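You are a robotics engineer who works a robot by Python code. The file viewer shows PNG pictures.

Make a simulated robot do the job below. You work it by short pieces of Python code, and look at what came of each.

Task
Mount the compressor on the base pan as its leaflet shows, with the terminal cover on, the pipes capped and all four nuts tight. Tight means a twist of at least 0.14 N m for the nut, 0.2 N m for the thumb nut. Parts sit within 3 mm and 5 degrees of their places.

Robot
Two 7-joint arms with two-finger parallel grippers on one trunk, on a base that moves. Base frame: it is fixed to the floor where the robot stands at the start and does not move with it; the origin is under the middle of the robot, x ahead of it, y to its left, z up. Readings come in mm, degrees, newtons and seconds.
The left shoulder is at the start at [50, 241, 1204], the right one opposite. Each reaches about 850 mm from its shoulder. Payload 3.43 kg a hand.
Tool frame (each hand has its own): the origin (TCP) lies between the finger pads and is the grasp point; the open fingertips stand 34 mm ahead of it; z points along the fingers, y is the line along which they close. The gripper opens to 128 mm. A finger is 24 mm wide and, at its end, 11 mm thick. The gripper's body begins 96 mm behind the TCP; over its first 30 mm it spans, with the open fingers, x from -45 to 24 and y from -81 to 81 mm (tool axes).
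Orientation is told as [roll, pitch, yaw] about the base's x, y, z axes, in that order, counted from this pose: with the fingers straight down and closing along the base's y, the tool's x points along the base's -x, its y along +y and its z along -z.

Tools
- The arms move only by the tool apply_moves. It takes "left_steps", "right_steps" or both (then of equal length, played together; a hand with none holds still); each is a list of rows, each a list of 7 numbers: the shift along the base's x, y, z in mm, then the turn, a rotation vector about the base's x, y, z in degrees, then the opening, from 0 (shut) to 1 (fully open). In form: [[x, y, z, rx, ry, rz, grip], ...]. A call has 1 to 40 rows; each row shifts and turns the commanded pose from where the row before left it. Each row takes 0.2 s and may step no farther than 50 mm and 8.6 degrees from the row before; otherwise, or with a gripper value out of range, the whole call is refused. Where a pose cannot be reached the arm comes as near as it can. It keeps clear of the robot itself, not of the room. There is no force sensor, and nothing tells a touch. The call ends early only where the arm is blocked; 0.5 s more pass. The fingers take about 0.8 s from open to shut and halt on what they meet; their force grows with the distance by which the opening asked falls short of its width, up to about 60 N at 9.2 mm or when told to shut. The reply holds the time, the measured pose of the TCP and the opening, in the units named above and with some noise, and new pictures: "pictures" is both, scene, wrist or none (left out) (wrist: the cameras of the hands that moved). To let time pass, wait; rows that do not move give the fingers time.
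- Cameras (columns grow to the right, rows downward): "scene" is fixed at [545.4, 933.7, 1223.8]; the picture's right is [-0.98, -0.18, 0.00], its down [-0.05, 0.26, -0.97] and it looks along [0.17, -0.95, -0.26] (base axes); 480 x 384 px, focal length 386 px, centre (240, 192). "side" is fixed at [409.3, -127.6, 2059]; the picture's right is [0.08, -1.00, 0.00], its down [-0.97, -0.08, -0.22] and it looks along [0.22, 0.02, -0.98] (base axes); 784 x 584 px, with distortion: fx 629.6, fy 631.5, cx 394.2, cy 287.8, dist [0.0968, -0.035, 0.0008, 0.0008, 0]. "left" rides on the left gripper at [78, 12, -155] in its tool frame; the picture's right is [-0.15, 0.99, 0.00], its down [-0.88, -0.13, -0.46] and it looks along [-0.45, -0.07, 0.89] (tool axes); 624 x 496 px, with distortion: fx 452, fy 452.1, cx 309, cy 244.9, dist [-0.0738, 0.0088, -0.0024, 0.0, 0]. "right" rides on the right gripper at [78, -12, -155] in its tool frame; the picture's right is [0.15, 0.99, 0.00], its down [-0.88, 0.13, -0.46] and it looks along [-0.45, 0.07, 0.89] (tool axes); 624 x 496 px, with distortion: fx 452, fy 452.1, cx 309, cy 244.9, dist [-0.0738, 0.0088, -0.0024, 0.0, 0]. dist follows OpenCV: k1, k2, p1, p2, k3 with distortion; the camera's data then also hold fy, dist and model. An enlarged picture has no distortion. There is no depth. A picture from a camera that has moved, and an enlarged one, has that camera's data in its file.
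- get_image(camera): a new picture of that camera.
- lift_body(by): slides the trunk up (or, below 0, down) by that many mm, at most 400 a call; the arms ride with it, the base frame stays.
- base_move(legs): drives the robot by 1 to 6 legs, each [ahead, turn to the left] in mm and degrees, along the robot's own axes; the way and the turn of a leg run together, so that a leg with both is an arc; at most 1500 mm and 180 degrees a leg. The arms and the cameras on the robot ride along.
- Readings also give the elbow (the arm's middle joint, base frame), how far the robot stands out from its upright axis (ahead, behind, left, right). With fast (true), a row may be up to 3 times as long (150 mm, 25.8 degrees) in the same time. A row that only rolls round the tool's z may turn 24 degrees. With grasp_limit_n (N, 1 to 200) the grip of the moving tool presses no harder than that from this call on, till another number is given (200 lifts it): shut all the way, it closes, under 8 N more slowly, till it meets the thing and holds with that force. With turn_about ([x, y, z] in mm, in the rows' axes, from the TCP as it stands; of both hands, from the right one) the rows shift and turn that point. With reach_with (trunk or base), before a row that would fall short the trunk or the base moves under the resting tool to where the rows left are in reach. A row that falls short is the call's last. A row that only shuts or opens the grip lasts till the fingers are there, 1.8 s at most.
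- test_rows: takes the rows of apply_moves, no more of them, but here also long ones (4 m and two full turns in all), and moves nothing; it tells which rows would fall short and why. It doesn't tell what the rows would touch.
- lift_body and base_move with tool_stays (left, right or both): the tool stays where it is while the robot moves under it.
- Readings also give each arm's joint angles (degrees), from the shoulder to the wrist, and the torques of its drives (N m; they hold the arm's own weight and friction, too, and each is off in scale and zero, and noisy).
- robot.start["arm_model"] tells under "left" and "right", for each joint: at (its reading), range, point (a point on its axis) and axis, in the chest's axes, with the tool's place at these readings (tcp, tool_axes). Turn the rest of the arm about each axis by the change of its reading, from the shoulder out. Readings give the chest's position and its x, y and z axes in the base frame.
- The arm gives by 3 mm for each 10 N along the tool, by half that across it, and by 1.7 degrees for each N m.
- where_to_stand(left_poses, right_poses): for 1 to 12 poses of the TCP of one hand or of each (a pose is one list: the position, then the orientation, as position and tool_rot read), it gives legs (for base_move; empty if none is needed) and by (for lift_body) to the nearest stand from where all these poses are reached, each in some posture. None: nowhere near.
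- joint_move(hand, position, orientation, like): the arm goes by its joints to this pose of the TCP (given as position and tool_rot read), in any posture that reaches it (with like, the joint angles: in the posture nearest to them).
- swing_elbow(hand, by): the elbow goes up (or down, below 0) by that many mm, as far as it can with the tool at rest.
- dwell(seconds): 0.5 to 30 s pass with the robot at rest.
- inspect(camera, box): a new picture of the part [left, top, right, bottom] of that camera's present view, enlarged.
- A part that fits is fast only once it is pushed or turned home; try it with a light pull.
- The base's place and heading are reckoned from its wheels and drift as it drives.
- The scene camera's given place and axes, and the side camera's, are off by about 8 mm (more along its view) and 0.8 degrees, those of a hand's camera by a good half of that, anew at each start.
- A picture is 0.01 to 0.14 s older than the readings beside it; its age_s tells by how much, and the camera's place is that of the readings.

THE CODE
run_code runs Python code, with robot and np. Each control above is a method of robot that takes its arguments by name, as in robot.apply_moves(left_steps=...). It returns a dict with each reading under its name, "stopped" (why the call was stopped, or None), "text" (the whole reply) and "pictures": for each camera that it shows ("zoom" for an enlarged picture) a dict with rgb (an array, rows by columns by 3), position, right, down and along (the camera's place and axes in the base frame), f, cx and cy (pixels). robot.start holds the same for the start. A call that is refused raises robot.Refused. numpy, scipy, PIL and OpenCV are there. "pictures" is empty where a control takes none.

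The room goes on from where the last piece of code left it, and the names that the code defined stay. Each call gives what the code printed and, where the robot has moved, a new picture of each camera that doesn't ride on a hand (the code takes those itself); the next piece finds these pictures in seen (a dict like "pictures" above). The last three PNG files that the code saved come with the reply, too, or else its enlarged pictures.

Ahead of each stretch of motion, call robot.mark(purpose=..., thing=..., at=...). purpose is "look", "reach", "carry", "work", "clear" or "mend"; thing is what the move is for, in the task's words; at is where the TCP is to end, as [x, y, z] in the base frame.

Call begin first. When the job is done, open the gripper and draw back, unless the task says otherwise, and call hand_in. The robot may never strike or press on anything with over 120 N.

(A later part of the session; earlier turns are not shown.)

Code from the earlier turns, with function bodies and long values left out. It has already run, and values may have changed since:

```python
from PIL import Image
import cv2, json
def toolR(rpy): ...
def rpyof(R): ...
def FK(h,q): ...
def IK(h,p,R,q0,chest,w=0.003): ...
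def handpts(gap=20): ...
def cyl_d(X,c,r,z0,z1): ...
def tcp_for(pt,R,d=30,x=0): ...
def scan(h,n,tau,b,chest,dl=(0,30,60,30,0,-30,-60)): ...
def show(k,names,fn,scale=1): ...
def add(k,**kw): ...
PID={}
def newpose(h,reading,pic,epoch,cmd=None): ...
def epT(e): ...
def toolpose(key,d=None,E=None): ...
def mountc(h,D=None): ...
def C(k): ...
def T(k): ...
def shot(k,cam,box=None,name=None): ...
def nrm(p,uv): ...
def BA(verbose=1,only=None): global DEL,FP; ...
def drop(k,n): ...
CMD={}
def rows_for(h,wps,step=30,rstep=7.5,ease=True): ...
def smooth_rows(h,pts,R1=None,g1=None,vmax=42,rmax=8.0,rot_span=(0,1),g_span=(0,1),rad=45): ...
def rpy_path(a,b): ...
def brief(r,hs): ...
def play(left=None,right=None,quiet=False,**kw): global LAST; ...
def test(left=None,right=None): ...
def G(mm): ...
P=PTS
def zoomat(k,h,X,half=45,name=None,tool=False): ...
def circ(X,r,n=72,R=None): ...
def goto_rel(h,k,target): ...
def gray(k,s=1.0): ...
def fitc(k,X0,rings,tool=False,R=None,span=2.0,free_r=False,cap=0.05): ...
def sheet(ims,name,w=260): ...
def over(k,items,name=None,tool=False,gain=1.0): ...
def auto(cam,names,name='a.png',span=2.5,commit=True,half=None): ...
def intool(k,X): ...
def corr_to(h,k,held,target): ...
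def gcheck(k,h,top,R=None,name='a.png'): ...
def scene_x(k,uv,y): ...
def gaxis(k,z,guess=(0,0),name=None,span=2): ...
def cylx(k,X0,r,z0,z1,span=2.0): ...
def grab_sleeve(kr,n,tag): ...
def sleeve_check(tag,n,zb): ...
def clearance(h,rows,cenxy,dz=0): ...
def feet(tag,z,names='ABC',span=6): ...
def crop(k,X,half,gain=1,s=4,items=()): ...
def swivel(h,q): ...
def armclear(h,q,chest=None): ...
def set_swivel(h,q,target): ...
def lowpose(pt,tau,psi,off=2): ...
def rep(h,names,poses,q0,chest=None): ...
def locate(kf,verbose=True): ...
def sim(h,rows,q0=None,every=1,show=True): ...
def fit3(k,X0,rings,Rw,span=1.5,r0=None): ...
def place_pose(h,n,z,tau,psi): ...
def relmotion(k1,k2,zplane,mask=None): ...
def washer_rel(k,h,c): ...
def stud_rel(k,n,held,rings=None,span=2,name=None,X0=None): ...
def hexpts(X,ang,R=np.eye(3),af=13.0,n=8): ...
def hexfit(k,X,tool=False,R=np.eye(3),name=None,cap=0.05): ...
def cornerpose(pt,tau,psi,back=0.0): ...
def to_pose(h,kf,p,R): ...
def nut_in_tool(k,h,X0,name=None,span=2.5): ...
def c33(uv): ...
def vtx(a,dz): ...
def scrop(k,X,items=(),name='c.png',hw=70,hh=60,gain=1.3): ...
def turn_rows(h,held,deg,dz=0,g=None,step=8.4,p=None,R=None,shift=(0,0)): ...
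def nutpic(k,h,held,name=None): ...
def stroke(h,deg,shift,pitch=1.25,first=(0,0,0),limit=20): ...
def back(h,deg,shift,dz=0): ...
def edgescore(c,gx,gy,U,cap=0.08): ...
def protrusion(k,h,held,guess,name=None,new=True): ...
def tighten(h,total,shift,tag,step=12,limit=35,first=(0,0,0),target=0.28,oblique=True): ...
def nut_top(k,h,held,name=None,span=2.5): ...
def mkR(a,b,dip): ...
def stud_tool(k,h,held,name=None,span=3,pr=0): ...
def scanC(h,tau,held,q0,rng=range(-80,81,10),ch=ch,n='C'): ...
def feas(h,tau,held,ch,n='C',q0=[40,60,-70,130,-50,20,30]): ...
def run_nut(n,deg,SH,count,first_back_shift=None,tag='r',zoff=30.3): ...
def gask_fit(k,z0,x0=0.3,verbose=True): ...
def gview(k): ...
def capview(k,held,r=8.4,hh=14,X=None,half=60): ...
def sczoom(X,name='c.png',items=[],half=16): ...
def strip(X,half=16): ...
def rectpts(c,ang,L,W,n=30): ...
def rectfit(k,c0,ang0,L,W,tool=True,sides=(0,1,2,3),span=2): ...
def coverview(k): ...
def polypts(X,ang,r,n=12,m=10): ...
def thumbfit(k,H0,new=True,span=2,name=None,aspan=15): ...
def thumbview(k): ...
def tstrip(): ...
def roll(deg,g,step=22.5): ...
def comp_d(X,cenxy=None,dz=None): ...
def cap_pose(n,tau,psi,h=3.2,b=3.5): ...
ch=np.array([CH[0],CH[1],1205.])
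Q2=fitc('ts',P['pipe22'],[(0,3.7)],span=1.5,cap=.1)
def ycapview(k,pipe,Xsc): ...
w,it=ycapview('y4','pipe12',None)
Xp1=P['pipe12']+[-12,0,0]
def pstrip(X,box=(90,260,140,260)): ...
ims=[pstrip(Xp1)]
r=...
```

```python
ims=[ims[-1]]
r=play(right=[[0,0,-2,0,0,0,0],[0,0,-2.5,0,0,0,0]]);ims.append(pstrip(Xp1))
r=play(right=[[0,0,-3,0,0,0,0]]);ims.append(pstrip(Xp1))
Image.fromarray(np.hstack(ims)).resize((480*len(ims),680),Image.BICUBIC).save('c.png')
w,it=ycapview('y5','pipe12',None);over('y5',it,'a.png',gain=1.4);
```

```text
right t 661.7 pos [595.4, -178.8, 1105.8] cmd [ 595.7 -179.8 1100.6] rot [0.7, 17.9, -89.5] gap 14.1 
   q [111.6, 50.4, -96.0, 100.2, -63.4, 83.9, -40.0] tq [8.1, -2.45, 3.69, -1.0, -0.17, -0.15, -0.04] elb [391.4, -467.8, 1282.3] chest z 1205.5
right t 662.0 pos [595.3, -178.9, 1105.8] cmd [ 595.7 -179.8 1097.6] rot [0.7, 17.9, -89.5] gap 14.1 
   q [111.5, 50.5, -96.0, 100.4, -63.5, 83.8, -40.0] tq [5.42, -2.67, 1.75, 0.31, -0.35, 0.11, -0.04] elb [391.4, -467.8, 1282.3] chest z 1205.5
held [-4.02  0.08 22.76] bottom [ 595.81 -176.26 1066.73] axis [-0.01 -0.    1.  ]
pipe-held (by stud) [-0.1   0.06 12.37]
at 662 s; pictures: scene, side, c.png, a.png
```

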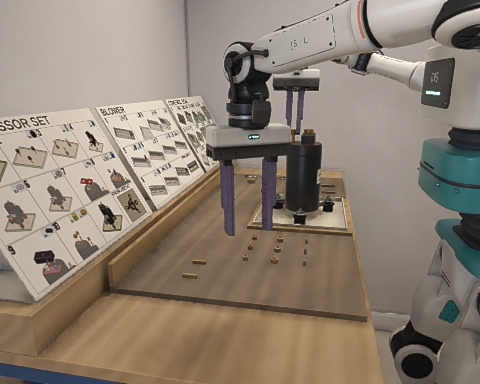

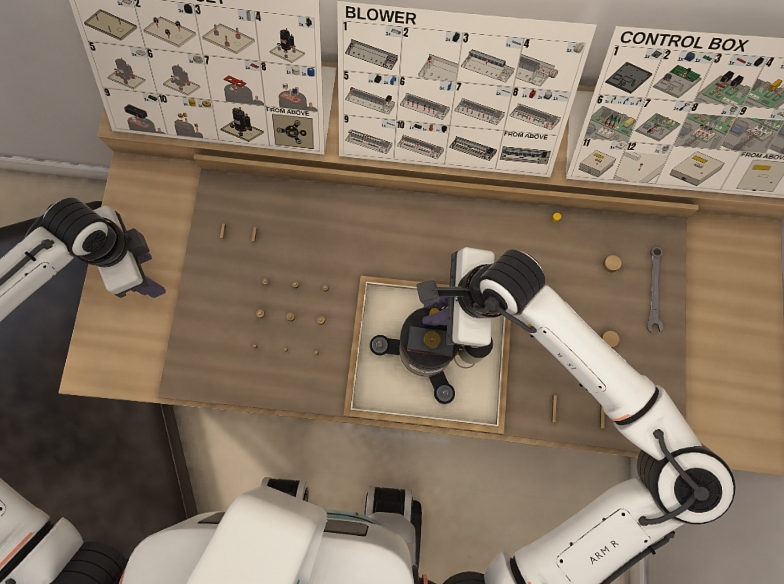

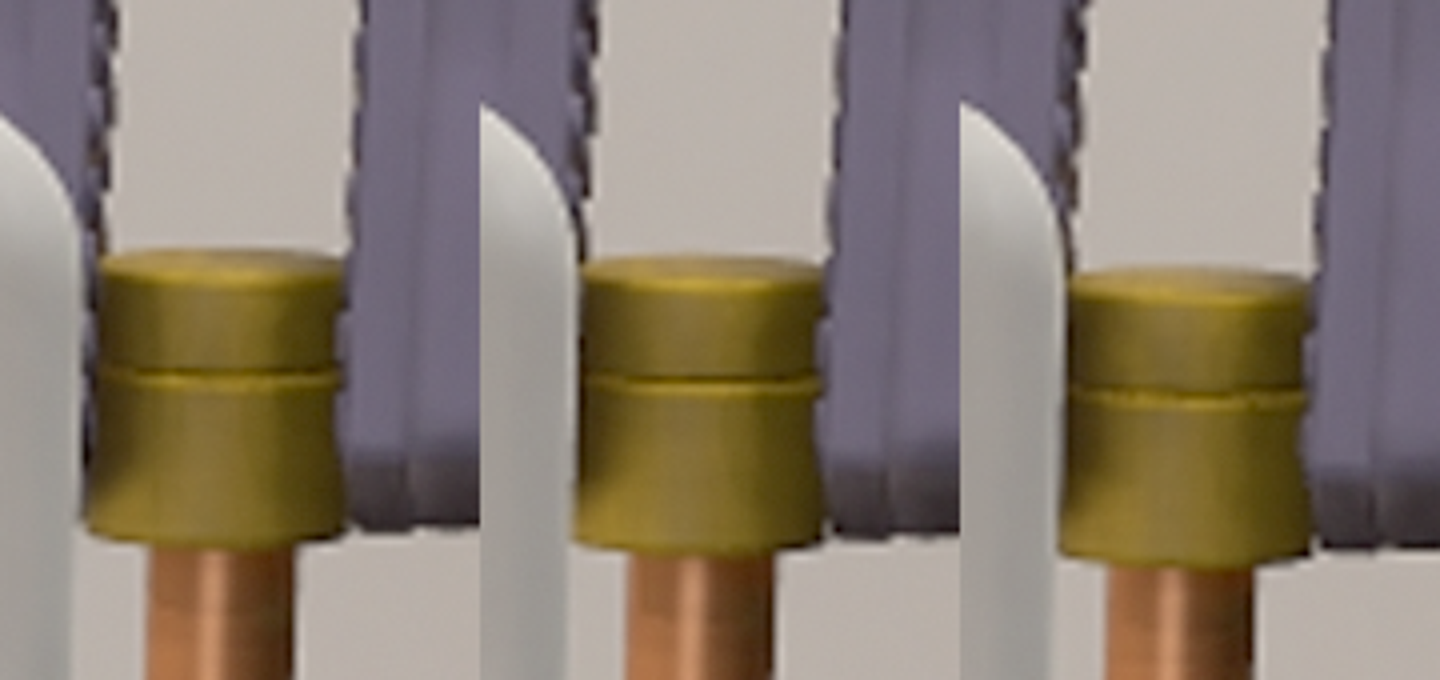

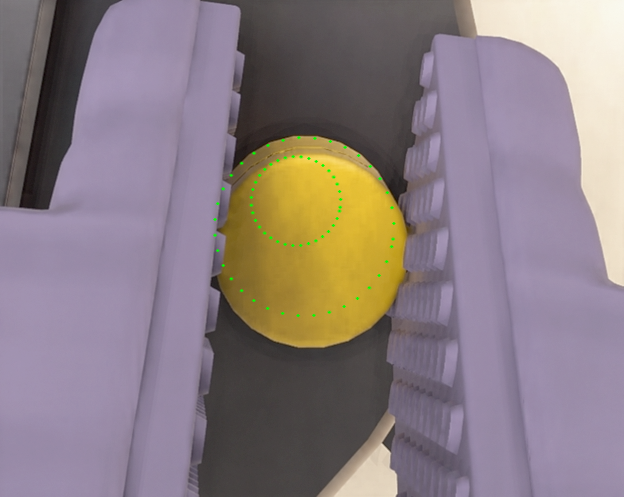

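```python
ims=[ims[-1]]
r=play(right=[[0,0,-3,0,0,0,0]]);ims.append(pstrip(Xp1))
zc=1104.9
r=play(right=[[0,0,(zc-CMD['right']['p'][2])/2,0,0,0,0]]*2);ims.append(pstrip(Xp1))
r=play(right=[[0,0,1.6,0,0,0,0]]);ims.append(pstrip(Xp1))
Image.fromarray(np.hstack(ims)).resize((360*len(ims),510),Image.BICUBIC).save('c.png')
```

```text
right t 662.6 pos [595.3, -178.8, 1105.8] cmd [ 595.7 -179.8 1094.6] rot [0.9, 18.0, -89.3] gap 14.1 
   q [111.4, 50.7, -95.9, 100.4, -63.6, 83.6, -40.1] tq [2.48, -3.29, -0.86, 0.71, -0.63, 0.22, -0.06] elb [390.1, -469.7, 1280.1] chest z 1206.6
right t 663.3 pos [595.6, -178.7, 1105.8] cmd [ 595.7 -179.8 1104.9] rot [0.5, 17.8, -89.6] gap 14.1 
   q [111.5, 50.4, -95.7, 100.3, -63.5, 84.2, -39.9] tq [11.82, -2.8, 6.11, -1.7, 0.18, -0.05, 0.03] elb [389.4, -466.0, 1283.7] chest z 1204.6
right t 663.7 pos [595.5, -178.8, 1105.9] cmd [ 595.7 -179.8 1106.5] rot [0.4, 17.7, -89.6] gap 14.1 
   q [111.5, 50.3, -95.7, 100.2, -63.5, 84.3, -39.8] tq [12.69, -2.56, 6.52, -2.19, 0.37, -0.07, 0.03] elb [391.7, -468.3, 1284.1] chest z 1204.9
at 664 s; pictures: scene, side, c.png
```

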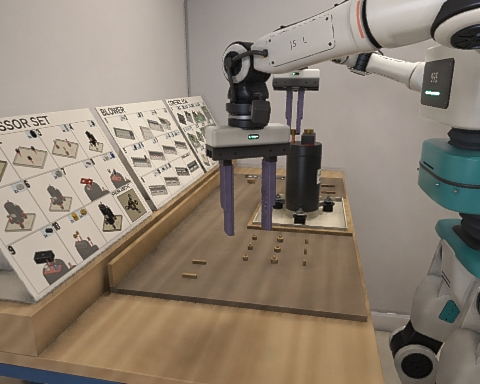

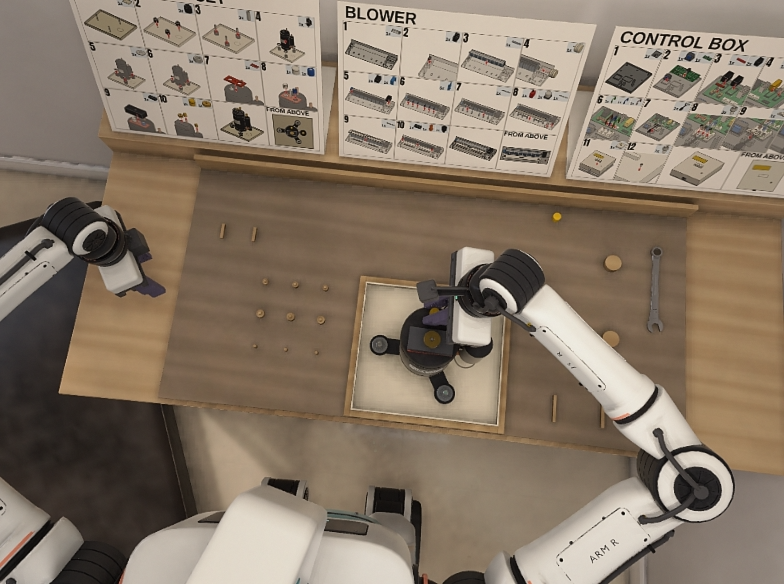

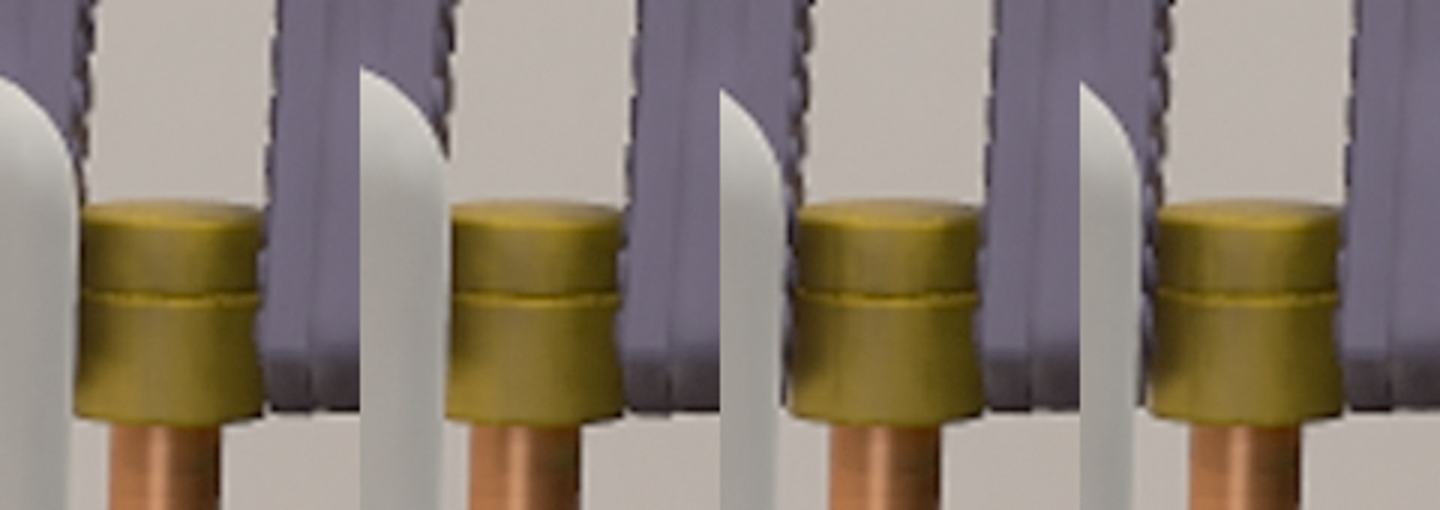

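```python
r=play(right=[[0,0,1.2,0,0,0,0]]);ims=[ims[-1],pstrip(Xp1)]
Image.fromarray(np.hstack(ims)).resize((360*len(ims),510),Image.BICUBIC).save('c.png')
P['y2']=P['y2']+[-0.7,2.0,0]
pY,RY=cap_pose('y2',29,-195,h=3.4,b=4.5);print(pY,RY.T@(P['y2']-pY))
p=CMD['right']['p'].copy();g0=CMD['right']['g'];CMD['right']['g']=G(20)
rr=smooth_rows('right',[p+[0,-4,42],[700,-290,1130],[820,-405,985],pY+[-8,2,36]],rpy_path([0,18,-90],[0,29,-195]),g1=G(27),rot_span=(0.12,0.88),g_span=(.3,.7),rad=60);CMD['right']['g']=g0
r2=rr+[[4,-1,-18,0,0,0,G(27)]]*2
q,o=sim('right',r2);test(right=r2)
hp=pY+handpts(28)@RY.T;low=hp[hp[:,2]<865];print('rail clearance',(897+0.0245*(low[:,1]+82)-low[:,0]).min(),'max x',hp[:,0].max(),hp[hp[:,0].argmax()])
```

```text
right t 664.0 pos [595.6, -178.8, 1105.9] cmd [ 595.7 -179.8 1107.7] rot [0.4, 17.7, -89.6] gap 14.1 
   q [111.5, 50.3, -95.7, 100.2, -63.5, 84.3, -39.8] tq [13.55, -2.32, 7.37, -2.02, 0.43, -0.09, 0.04] elb [391.7, -468.3, 1284.1] chest z 1204.9
[ 847.17 -418.39  868.76] [-0.88 -0.   24.96]
ik err max 0.0 
 arm [224 242 252 257 261 261 258 251 240 229 218 207 195 181 165 150 140 132 122 111] 
 hand [  8  25  34  45  66  87 108 125 138 144 146 153 164 170 173 164 161 157 153 149] 
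 end q [  85.   36. -112.   45.  -91.   44.   32.] swivel 21
right_steps every row is in reach
rail clearance 9.47626661672075 max x 879.7028361207839 [ 879.7  -401.22  844.84]
at 664 s; pictures: scene, side, c.png
```

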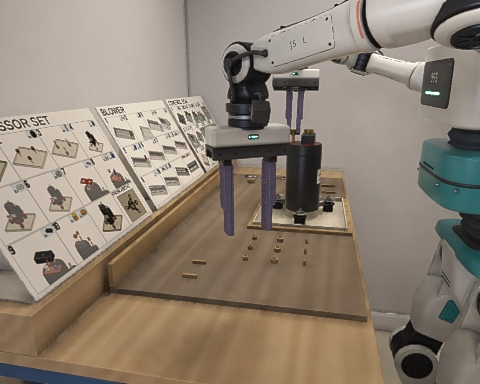

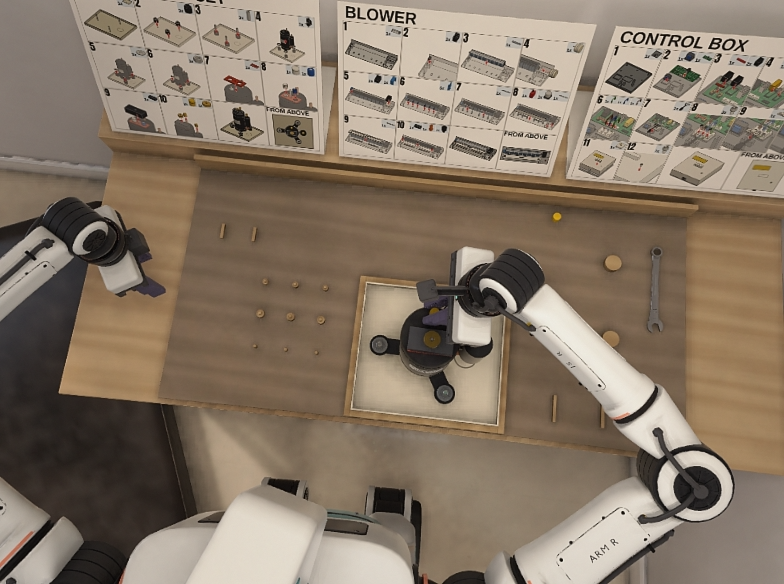

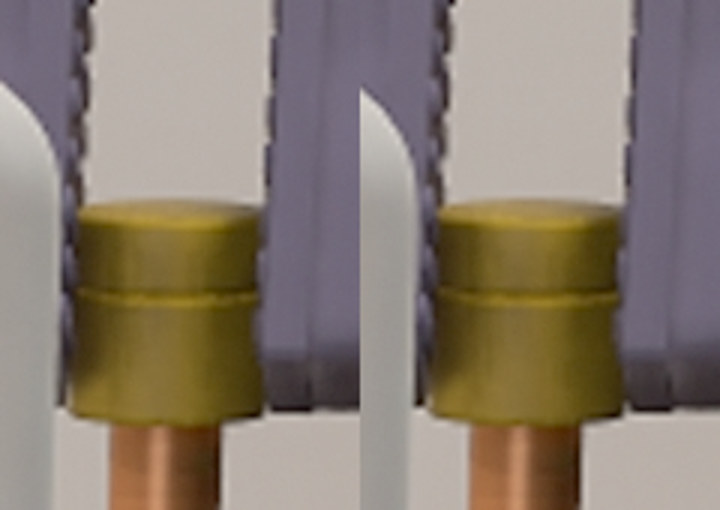

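```python
robot.mark(purpose='clear',thing='yellow cap',at=[float(x) for x in p+[0,-4,42]])
play(right=[[0,0,-1.6,0,0,0,G(21)]],quiet=True);p=CMD['right']['p'].copy()
rr=smooth_rows('right',[p+[0,-3,48],[700,-290,1135],[820,-405,985],pY+[-8,2,36]],rpy_path([0,18,-90],[0,29,-195]),g1=G(26),rot_span=(0.12,0.88),g_span=(.3,.7),rad=50)
robot.mark(purpose='reach',thing='yellow cap',at=[float(x) for x in pY])
r=play(right=rr)
zoomat('z0','right',P['y2'],75)
X=fitc('z0',P['y2'],[(0,7.75)],span=3,cap=0.1,free_r=True);print(X,toolpose(PID['z0'])[0])
rail=np.array([[897+0.0245*(y+82),y,z] for y in np.arange(-460,-380,4) for z in(831,861)])
over('z0',[circ(X[0],7.75+X[1]),rail],'a.png');
sczoom(P['pipe12']+[-22,0,-3],half=18)
```

```text
right t 669.2 pos [839.8, -416.6, 903.9] cmd [ 839.2 -416.4  904.8] rot [0.6, 28.8, 165.3] gap 25.0 
   q [90.1, 39.0, -112.7, 52.3, -93.0, 47.5, 34.9] tq [16.8, -0.8, 4.83, -2.15, -0.31, -0.51, 0.03] elb [443.5, -420.8, 1197.3] chest z 1204.9
(array([ 858.78, -420.85,  846.51]), np.float64(0.24999999999999994), np.float64(0.9469877281632715)) [ 839.26 -416.65  903.39]
at 669 s; pictures: scene, side, a.png, c.png
```

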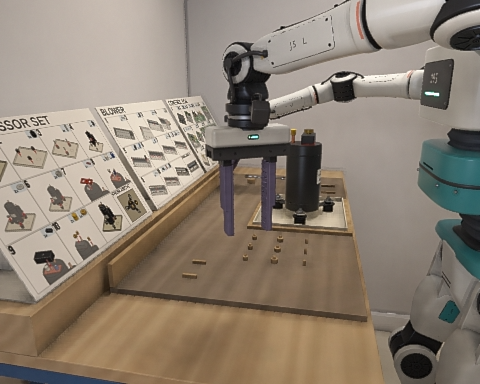

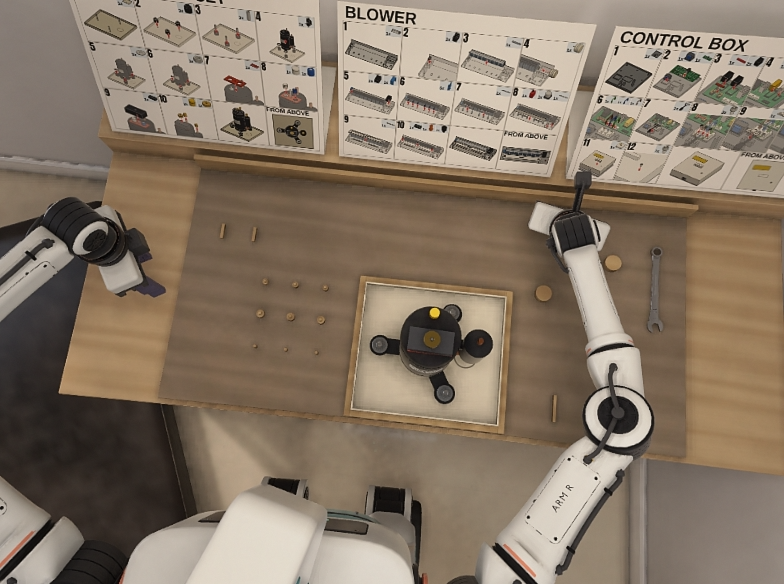

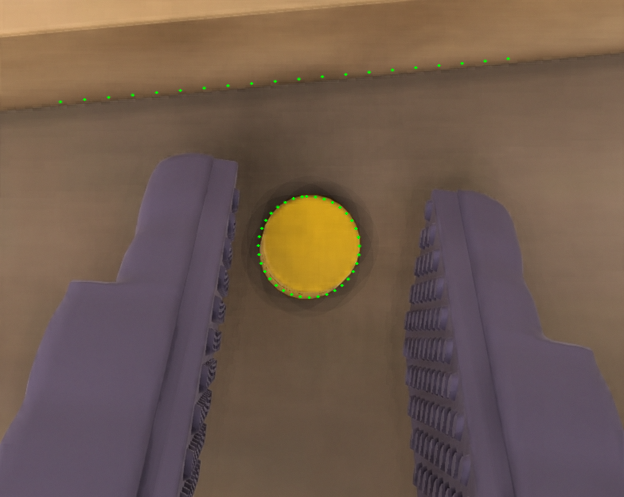

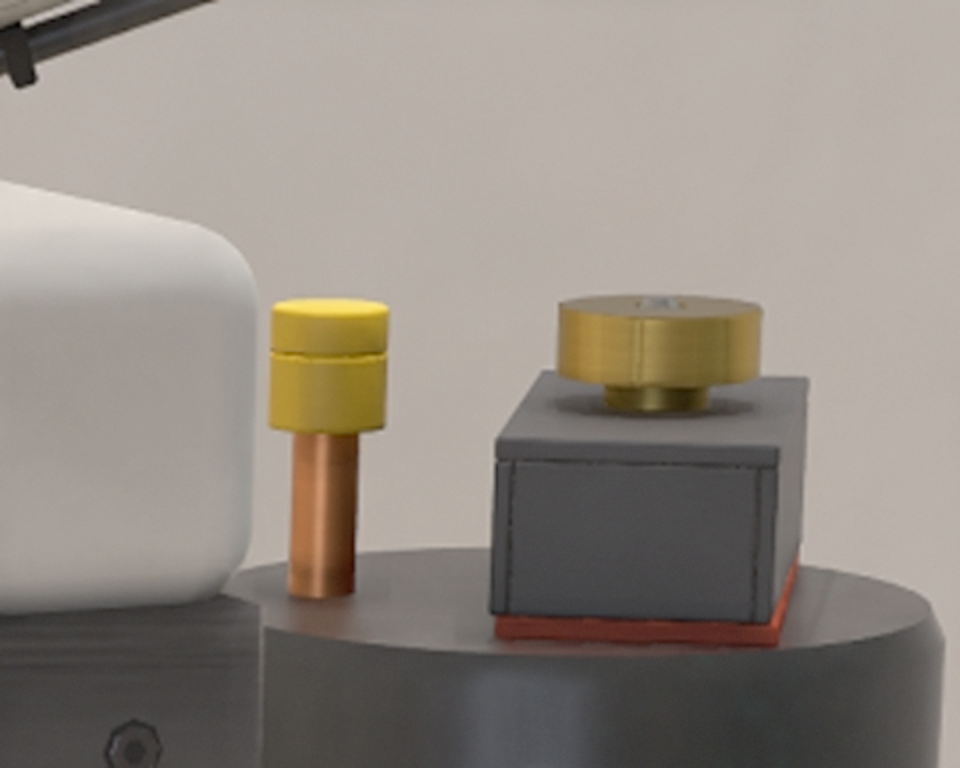

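```python
Xy=X[0]+[0.2,-0.2,0];pa=toolpose(PID['z0'])[0];tg=CMD['right']['p']+(pY+(Xy-P['y2'])-pa);tg[2]=pY[2]+0.5
r=play(right=rows_for('right',[(tg+[-2,0.5,12],None,G(25),14),(tg,None,G(25),6)]))
r=play(right=[[0]*7],grasp_limit_n=30)
zoomat('z1','right',Xy,45);p_,R_=toolpose(PID['z1']);p_[2]=(p_[2]*2+r['right_position'][2])/3
RwY=R_.T;h0=R_.T@(np.array([*Xy[:2],847.0])-p_)
HY=fitc('z1',h0,[(0,7.75)],tool=True,R=RwY,span=2.5,cap=0.1);print(HY,h0,rpyof(R_))
over('z1',[circ(HY,7.75,R=RwY),circ(HY+RwY@[0,0,-15.5],7.75,R=RwY)],'a.png',tool=True)
c=C('ts');Xa,dr,s=fitc('ts',np.array([*P['pipe22'][:2],1033.]),[(0,24)],span=2,cap=.05,free_r=True);print('accumulator',Xa,24+dr,'pipe2',Q2)
for psi in(-90,-120,-150):
    RT=toolR([0,29,psi]);pT=P['pipe22']+[0,0,5.5]-RT@HY;q2,e=IK('right',pT,RT,np.array([110,60,-95,105,-60,80,-30.]),ch,w=0.02)
    print(psi,q2.round(),round(e,1),comp_d(pT+handpts(20)@RT.T).min().round(1),(FK('right',q2)[2]+ch)[[3,5]].round())
```

```text
right t 670.6 pos [849.1, -417.4, 869.3] cmd [ 847.9 -417.8  869.3] rot [0.6, 28.8, 165.3] gap 25.0 
   q [84.7, 34.9, -111.2, 43.9, -90.9, 44.4, 31.0] tq [16.67, 0.28, 3.92, -1.73, -0.29, -0.55, 0.01] elb [456.2, -403.8, 1176.8] chest z 1204.9
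right t 671.8 pos [849.0, -417.8, 869.1] cmd [ 847.9 -417.8  869.3] rot [0.6, 28.8, 165.3] gap 14.6 
   q [84.6, 34.9, -111.1, 43.8, -90.9, 44.4, 30.8] tq [17.4, 0.33, 4.32, -1.94, -0.24, -0.45, 0.01] elb [455.8, -402.4, 1170.3] chest z 1204.9
[-0.12  0.02 24.73] [-0.82  0.37 24.35] [  0.52  28.8  165.28]
accumulator [ 559.95 -255.16 1033.  ] 23.8 pipe2 [ 561.18 -255.83 1056.9 ]
-90 [107.  71. -94. 105. -58.  83. -56.] 0.0 5.0 [[ 305. -529. 1237.]
 [ 562. -382. 1291.]]
-120 [111.  80. -95. 120. -70.  73. -19.] 0.0 5.0 [[ 264. -543. 1230.]
 [ 499. -365. 1291.]]
-150 [112.  80. -94. 132. -87.  74.  24.] 0.0 5.0 [[ 261. -544. 1232.]
 [ 452. -319. 1291.]]
at 672 s; pictures: scene, side, a.png
```

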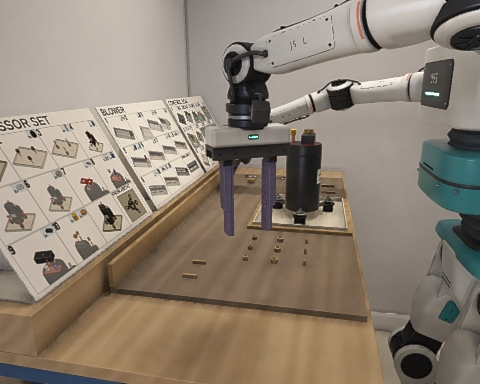

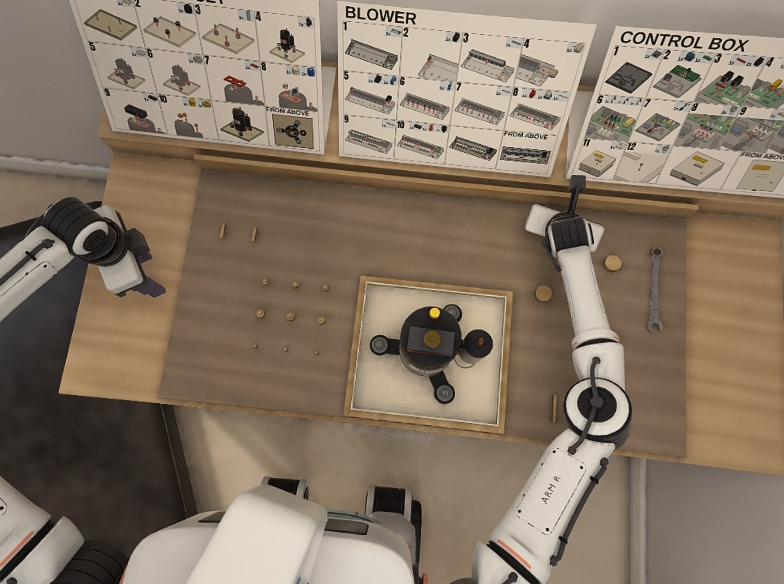

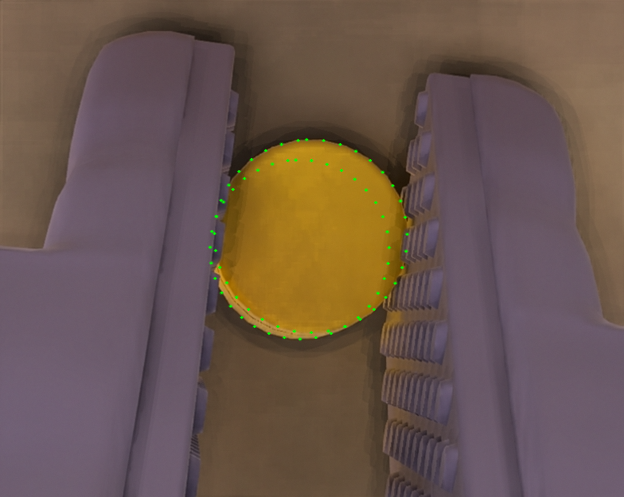

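```python
P['pipe22']=np.array([561.5,-255.3,1056.9]);psi=-105
RT=toolR([0,29,psi]);lean=np.array([np.cos(np.radians(psi)),np.sin(np.radians(psi)),0])
pT=P['pipe22']+[0,0,14+15.5]+15*lean-RT@HY;p=CMD['right']['p']
rr=smooth_rows('right',[p+[-22,5,100],[640,-370,1125],pT+25*lean+[8,0,14],pT],rpy_path([0,29,-195],[0,29,psi]),rot_span=(0.1,0.85),rad=70)
q,o=sim('right',rr);test(right=rr)
robot.mark(purpose='carry',thing='yellow cap',at=[float(x) for x in pT-15*lean+[0,0,-24]])
r=play(right=rr)
def zview(k):
    zoomat(k,'right',HY+[6,0,0],62,tool=True)
    Hn=fitc(k,HY,[(0,7.75,)],tool=True,R=RwY,span=1.5,cap=0.1);p_,R_=toolpose(PID[k]);w=p_+R_@(Hn+RwY@[0,0,-15.5]);print('held',Hn,'bottom',w,'axis',(R_@RwY)[:,2])
    zoomat(k+'s','right',P['cstud2'],42)
    Xt=fitc(k+'s',P['cstud2'],[(0,2.1),(-1.3,3.3)],span=3,cap=0.1)
    Xa,dr,s=fitc(k,np.array([*P['pipe22'][:2],1026.7]),[(0,23.9,40,110)],span=3,cap=.05,free_r=False),0,0
    return w,Xt,Xa
w,Xt,Xa=zview('z2')
Q=fitc('z2',P['pipe22'],[(0,3.7)],span=3,cap=0.1);print('pipe',Q,'pipe-held',Q-w,'pipe-stud',Q-Xt,'pipe-acc',Q-Xa)
over('z2',[circ(w,7.75),circ(Q,3.7),circ(Xa,23.9)],'a.png',gain=1.5);over('z2s',[circ(Xt,2.1)],'b.png');
```

```text
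ik err max 0.0 
 arm [122 137 157 177 196 212 225 240 256 272 282 284 279 269 258 243] 
 hand [154 162 173 168 161 151 142 144 143 125 104  85  64  47  36  22] 
 end q [111.  77. -94. 110. -61.  82. -39.] swivel -7
right_steps every row is in reach
right t 675.5 pos [555.1, -281.7, 1108.1] cmd [ 554.5 -281.3 1108.1] rot [0.6, 28.9, -104.8] gap 14.6 
   q [106.2, 77.6, -88.9, 111.1, -62.4, 81.8, -39.2] tq [8.29, -2.57, 6.32, -1.01, 0.48, -0.47, -0.09] elb [276.5, -539.5, 1235.0] chest z 1210.9
held [-0.18 -0.16 24.7 ] bottom [ 558.48 -271.29 1070.38] axis [-0. -0.  1.]
pipe [ 561.99 -255.65 1056.9 ] pipe-held [  3.51  15.64 -13.48] pipe-stud [  8.43 -80.08 -30.4 ] pipe-acc [ 0.19  0.47 30.2 ]
at 675 s; pictures: scene, side, a.png, b.png
```

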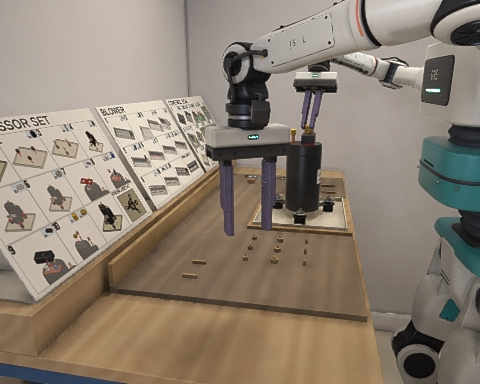

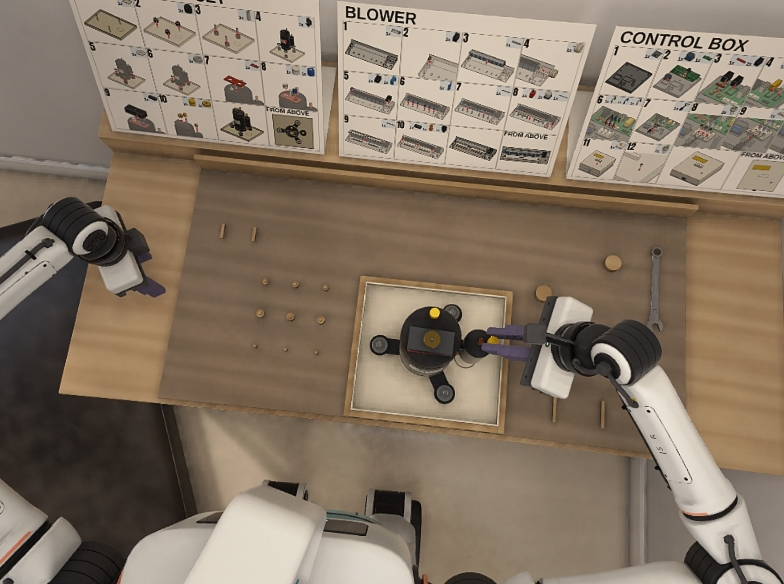

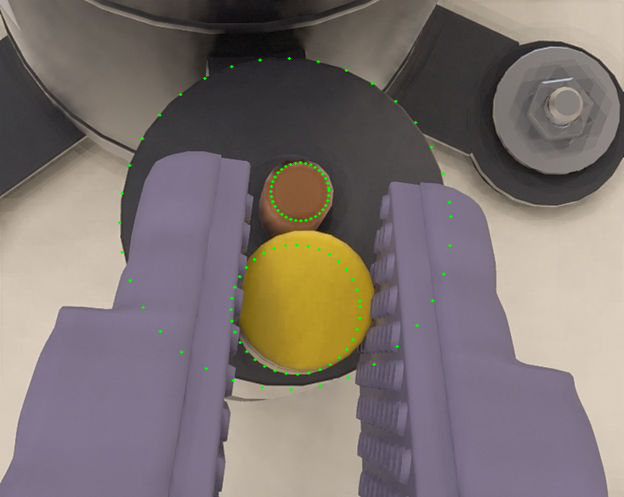

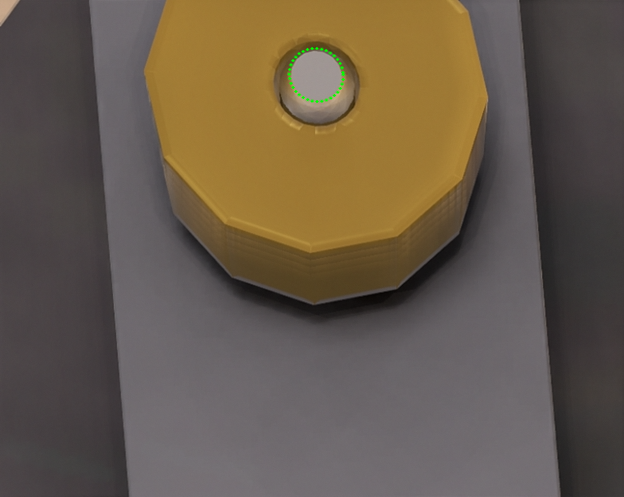

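```python
dS=Q-Xt;dA=Q-Xa
r=play(right=[[2.4,10.6,-3,0,0,0,0],[1.1,5.0,-3,0,0,0,0],[0,0,-3.3,0,0,0,0]])
def zcheck(k):
    w,Xt,Xa=zview(k);print('pipe-held by stud',Xt+dS-w,'by rim',Xa+dA-w)
    over(k,[circ(w,7.75),circ(Xa+dA,3.7),circ(Xa,23.9)],'a.png',gain=1.5);return (Xt+dS-w),(Xa+dA-w)
d1,d2=zcheck('z3')
zoomat('ts2','side',P['pipe22'],24,'b.png');
```

```text
right t 676.3 pos [558.0, -265.8, 1097.4] cmd [ 558.  -265.7 1098.8] rot [0.6, 28.9, -104.8] gap 14.6 
   q [105.9, 75.7, -89.1, 111.9, -63.0, 80.2, -36.9] tq [8.47, -2.37, 6.34, -1.05, 0.37, -0.5, -0.05] elb [283.8, -538.0, 1228.0] chest z 1203.9
held [-0.16 -0.17 24.71] bottom [ 561.65 -255.1  1060.28] axis [ 0. -0.  1.]
pipe-held by stud [ 0.16 -0.27 -3.38] by rim [ 0.2  -0.44 -3.38]
at 676 s; pictures: scene, side, a.png, b.png
```

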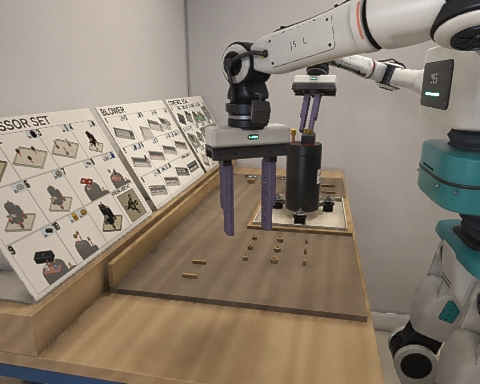

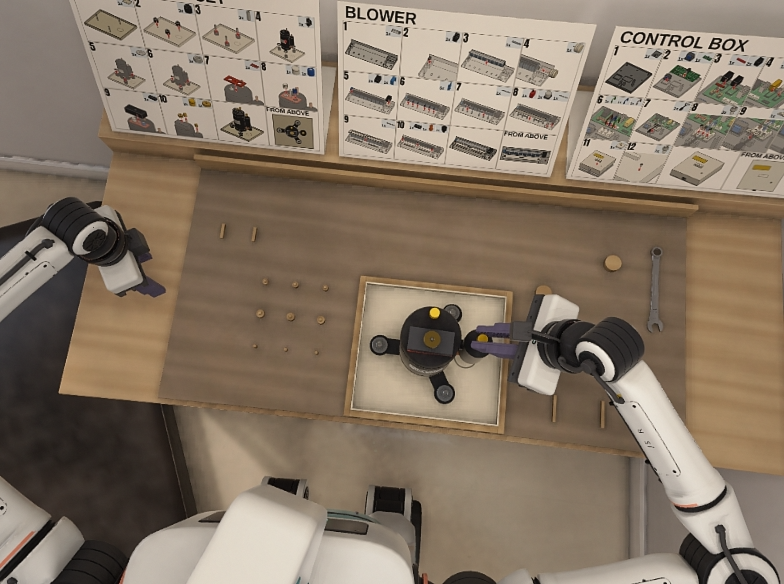

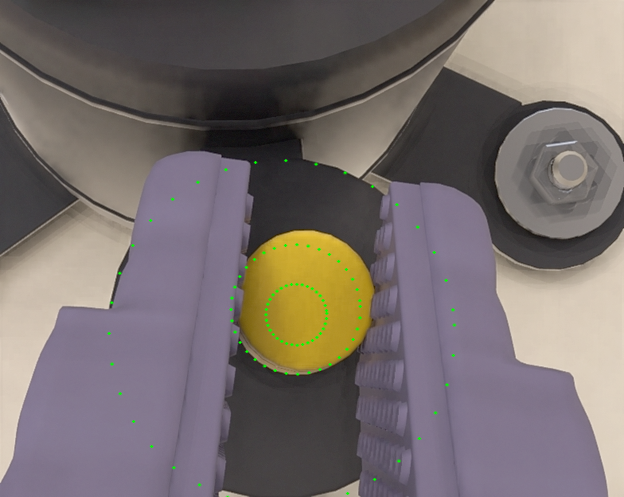

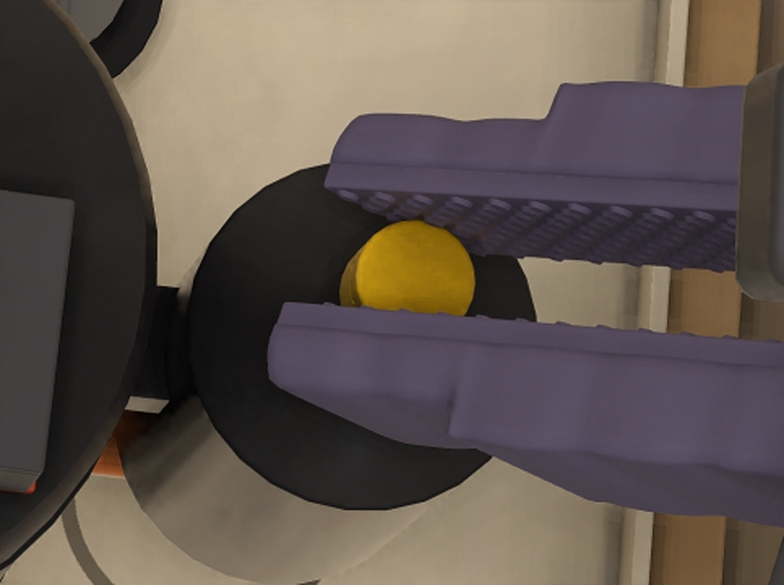

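```python
robot.mark(purpose='work',thing='yellow cap',at=[float(x) for x in CMD['right']['p']+[0,0,-14]])
r=play(right=[[0.2,-0.35,-2.5,0,0,0,0],[0,0,-2.2,0,0,0,0],[0,0,-2.5,0,0,0,0]])
d1,d2=zcheck('z4')
if r['right_joint torques'][2]>5.5:
    r=play(right=[[0,0,-3,0,0,0,0],[0,0,-3.5,0,0,0,0]]);d1,d2=zcheck('z5')
```

```text
right t 677.2 pos [557.8, -266.5, 1090.8] cmd [ 558.2 -266.  1091.6] rot [0.6, 28.9, -104.8] gap 14.6 
   q [105.2, 76.0, -89.4, 112.4, -63.5, 79.3, -37.2] tq [8.28, -2.18, 6.26, -0.99, 0.28, -0.49, -0.01] elb [286.7, -538.4, 1229.8] chest z 1203.9
held [-0.16 -0.17 24.71] bottom [ 560.95 -255.19 1053.  ] axis [-0. -0.  1.]
pipe-held by stud [ 0.32 -0.72  3.9 ] by rim [ 0.36 -0.65  3.9 ]
right t 677.9 pos [557.6, -264.2, 1085.1] cmd [ 558.2 -266.  1085.1] rot [0.6, 29.0, -104.9] gap 14.6 
   q [104.4, 76.3, -89.7, 112.7, -64.1, 78.4, -37.5] tq [7.64, -2.19, 5.73, -0.65, 0.32, -0.31, -0.06] elb [283.2, -538.2, 1226.6] chest z 1203.9
held [-0.15 -0.17 24.72] bottom [ 560.89 -253.38 1047.31] axis [-0. -0.  1.]
pipe-held by stud [ 0.42 -0.6   9.59] by rim [ 1.01 -0.79  9.59]
at 678 s; pictures: scene, side, a.png
```

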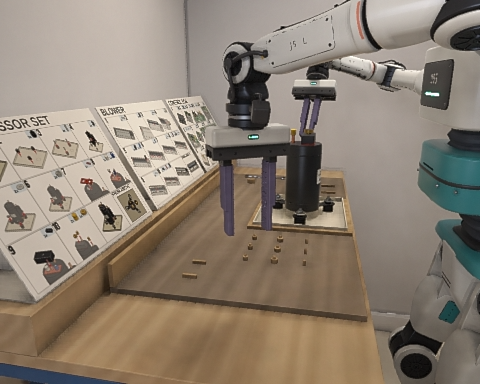

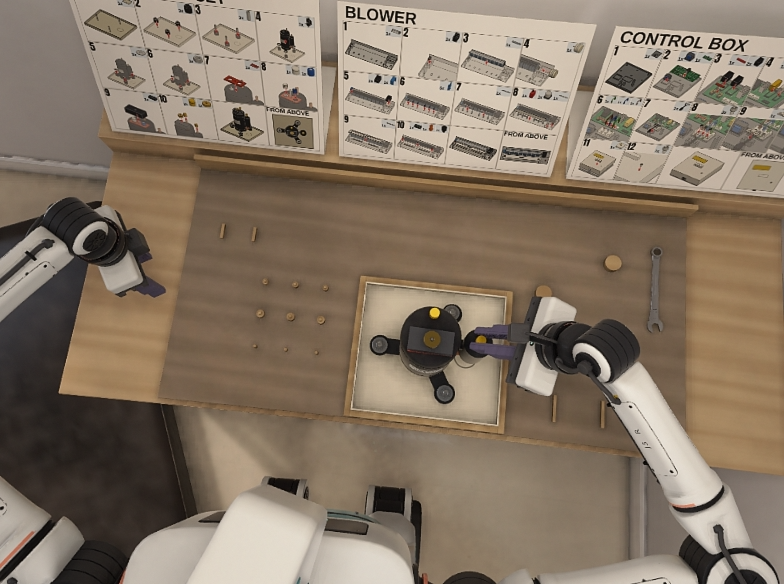

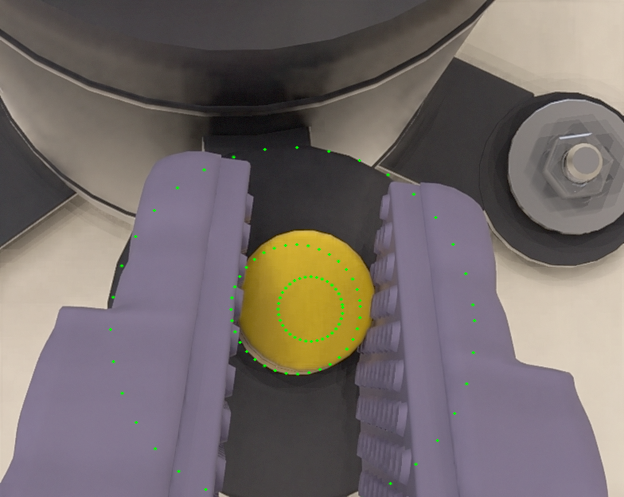

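```python
Xf=np.array([560,-262,1105.])
def fstrip(): return strip(Xf)
def shift(a,b):
    A=cv2.cvtColor(a[10:200],cv2.COLOR_RGB2GRAY).astype(np.float32);B_=cv2.cvtColor(b[10:200],cv2.COLOR_RGB2GRAY).astype(np.float32)
    M=np.eye(2,3,dtype=np.float32);_,M=cv2.findTransformECC(A[:,110:],B_[:,110:],M,cv2.MOTION_TRANSLATION,(3,200,1e-6),None,5);return (M[:,2]*0.255).round(2)
f0=fstrip();F=[f0]
for rows in([[0.3,-0.4,-2,0,0,0,0],[0,0,-2.5,0,0,0,0]],[[0,0,-3.5,0,0,0,0]],[[0,0,-3,0,0,0,0]]):
    r=play(right=rows);F.append(fstrip());print('   moved (right, down) mm',shift(f0,F[-1]))
Image.fromarray(np.hstack([F[0],F[-1]])).save('c.png')
d1,d2=zcheck('z6')
```

```text
right t 678.6 pos [557.9, -265.6, 1084.0] cmd [ 558.5 -266.4 1080.6] rot [0.5, 29.2, -104.8] gap 14.6 
   q [104.0, 76.4, -89.6, 112.5, -63.9, 78.2, -38.2] tq [5.74, -2.78, 3.67, -1.49, -0.77, 0.06, 0.0] elb [278.8, -539.4, 1227.1] chest z 1203.6
   moved (right, down) mm [-0.06  1.05]
right t 679.0 pos [557.7, -265.7, 1083.9] cmd [ 558.5 -266.4 1077.1] rot [0.8, 29.4, -104.7] gap 14.6 
   q [103.9, 76.7, -89.6, 112.7, -64.0, 77.9, -38.3] tq [2.86, -2.08, 1.68, -0.07, -0.99, 0.62, -0.08] elb [278.4, -538.8, 1224.9] chest z 1203.6
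   moved (right, down) mm [0.05 1.48]
right t 679.4 pos [557.7, -265.7, 1083.9] cmd [ 558.5 -266.4 1074.1] rot [0.9, 29.5, -104.6] gap 14.6 
   q [103.7, 76.6, -89.5, 112.6, -64.1, 77.7, -38.3] tq [1.07, -2.75, -0.03, 0.25, -1.27, 0.53, -0.07] elb [278.4, -538.8, 1224.9] chest z 1204.6
   moved (right, down) mm [0.32 1.51]
held [-0.11 -0.16 24.74] bottom [ 561.32 -254.61 1046.74] axis [-0.01 -0.01  1.  ]
pipe-held by stud [ 0.32  0.25 10.16] by rim [ 0.58  0.02 10.16]
at 679 s; pictures: scene, side, c.png, a.png
```

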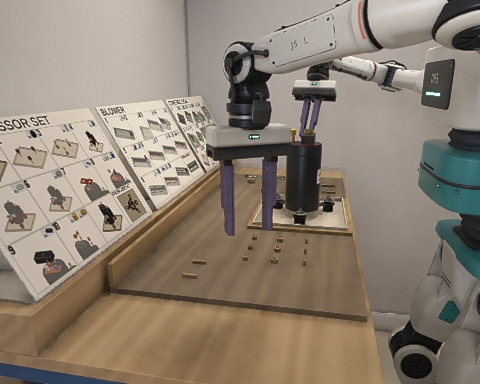

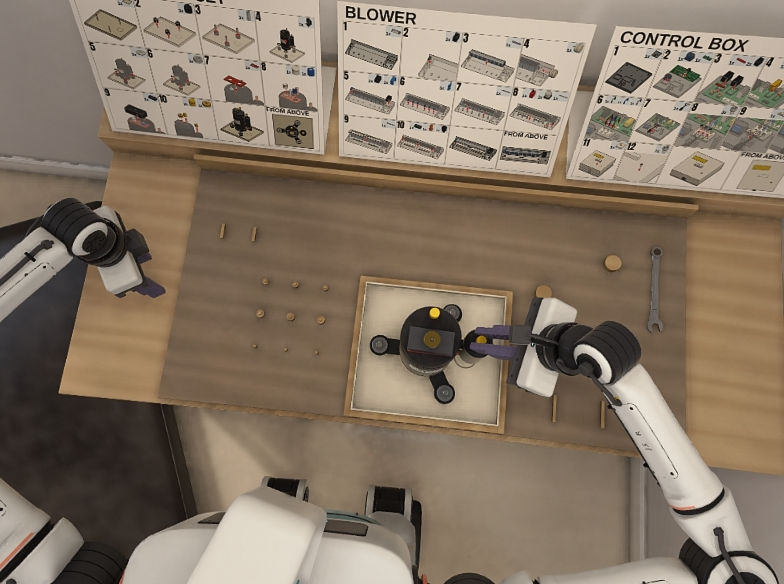

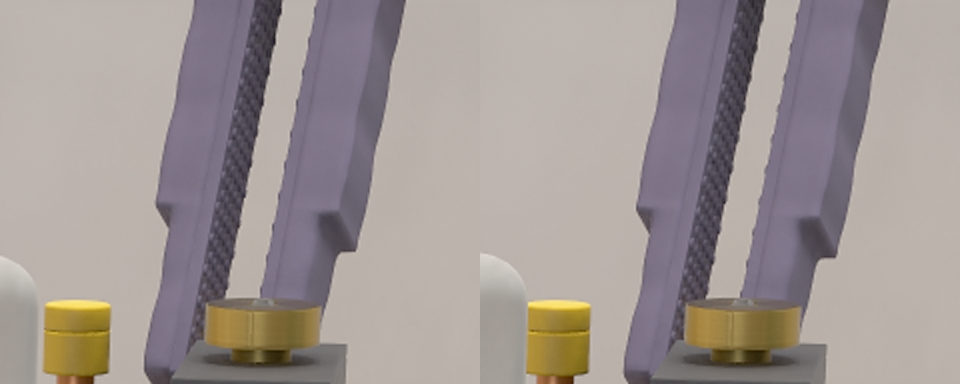

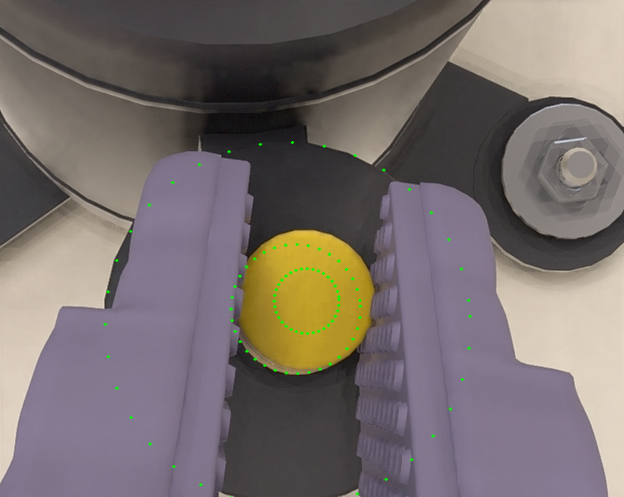

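```python
dz=1084.3-CMD['right']['p'][2]
r=play(right=[[0,0,dz/2,0,0,0,0]]*2);f1=fstrip();print('   moved',shift(f0,f1))
r=play(right=[[0,0,2.2,0,0,0,0]]);f2=fstrip();print('   moved',shift(f0,f2))
```

```text
right t 680.1 pos [558.0, -265.3, 1084.1] cmd [ 558.5 -266.4 1084.3] rot [0.7, 29.0, -104.9] gap 14.6 
   q [103.9, 76.4, -89.3, 112.7, -64.2, 78.4, -37.7] tq [8.91, -2.71, 6.47, -1.31, 0.24, -0.13, 0.07] elb [281.9, -536.6, 1225.2] chest z 1203.3
   moved [-0.24  1.23]
right t 680.5 pos [558.1, -265.2, 1084.1] cmd [ 558.5 -266.4 1086.5] rot [0.5, 28.8, -104.9] gap 14.6 
   q [103.9, 76.3, -89.2, 112.7, -64.2, 78.5, -37.5] tq [10.58, -2.77, 7.96, -1.71, 0.64, -0.46, 0.05] elb [284.1, -538.7, 1223.5] chest z 1203.5
   moved [-0.26  1.18]
at 681 s; pictures: scene, side, 1487_zoom.png, 1490_zoom.png
```

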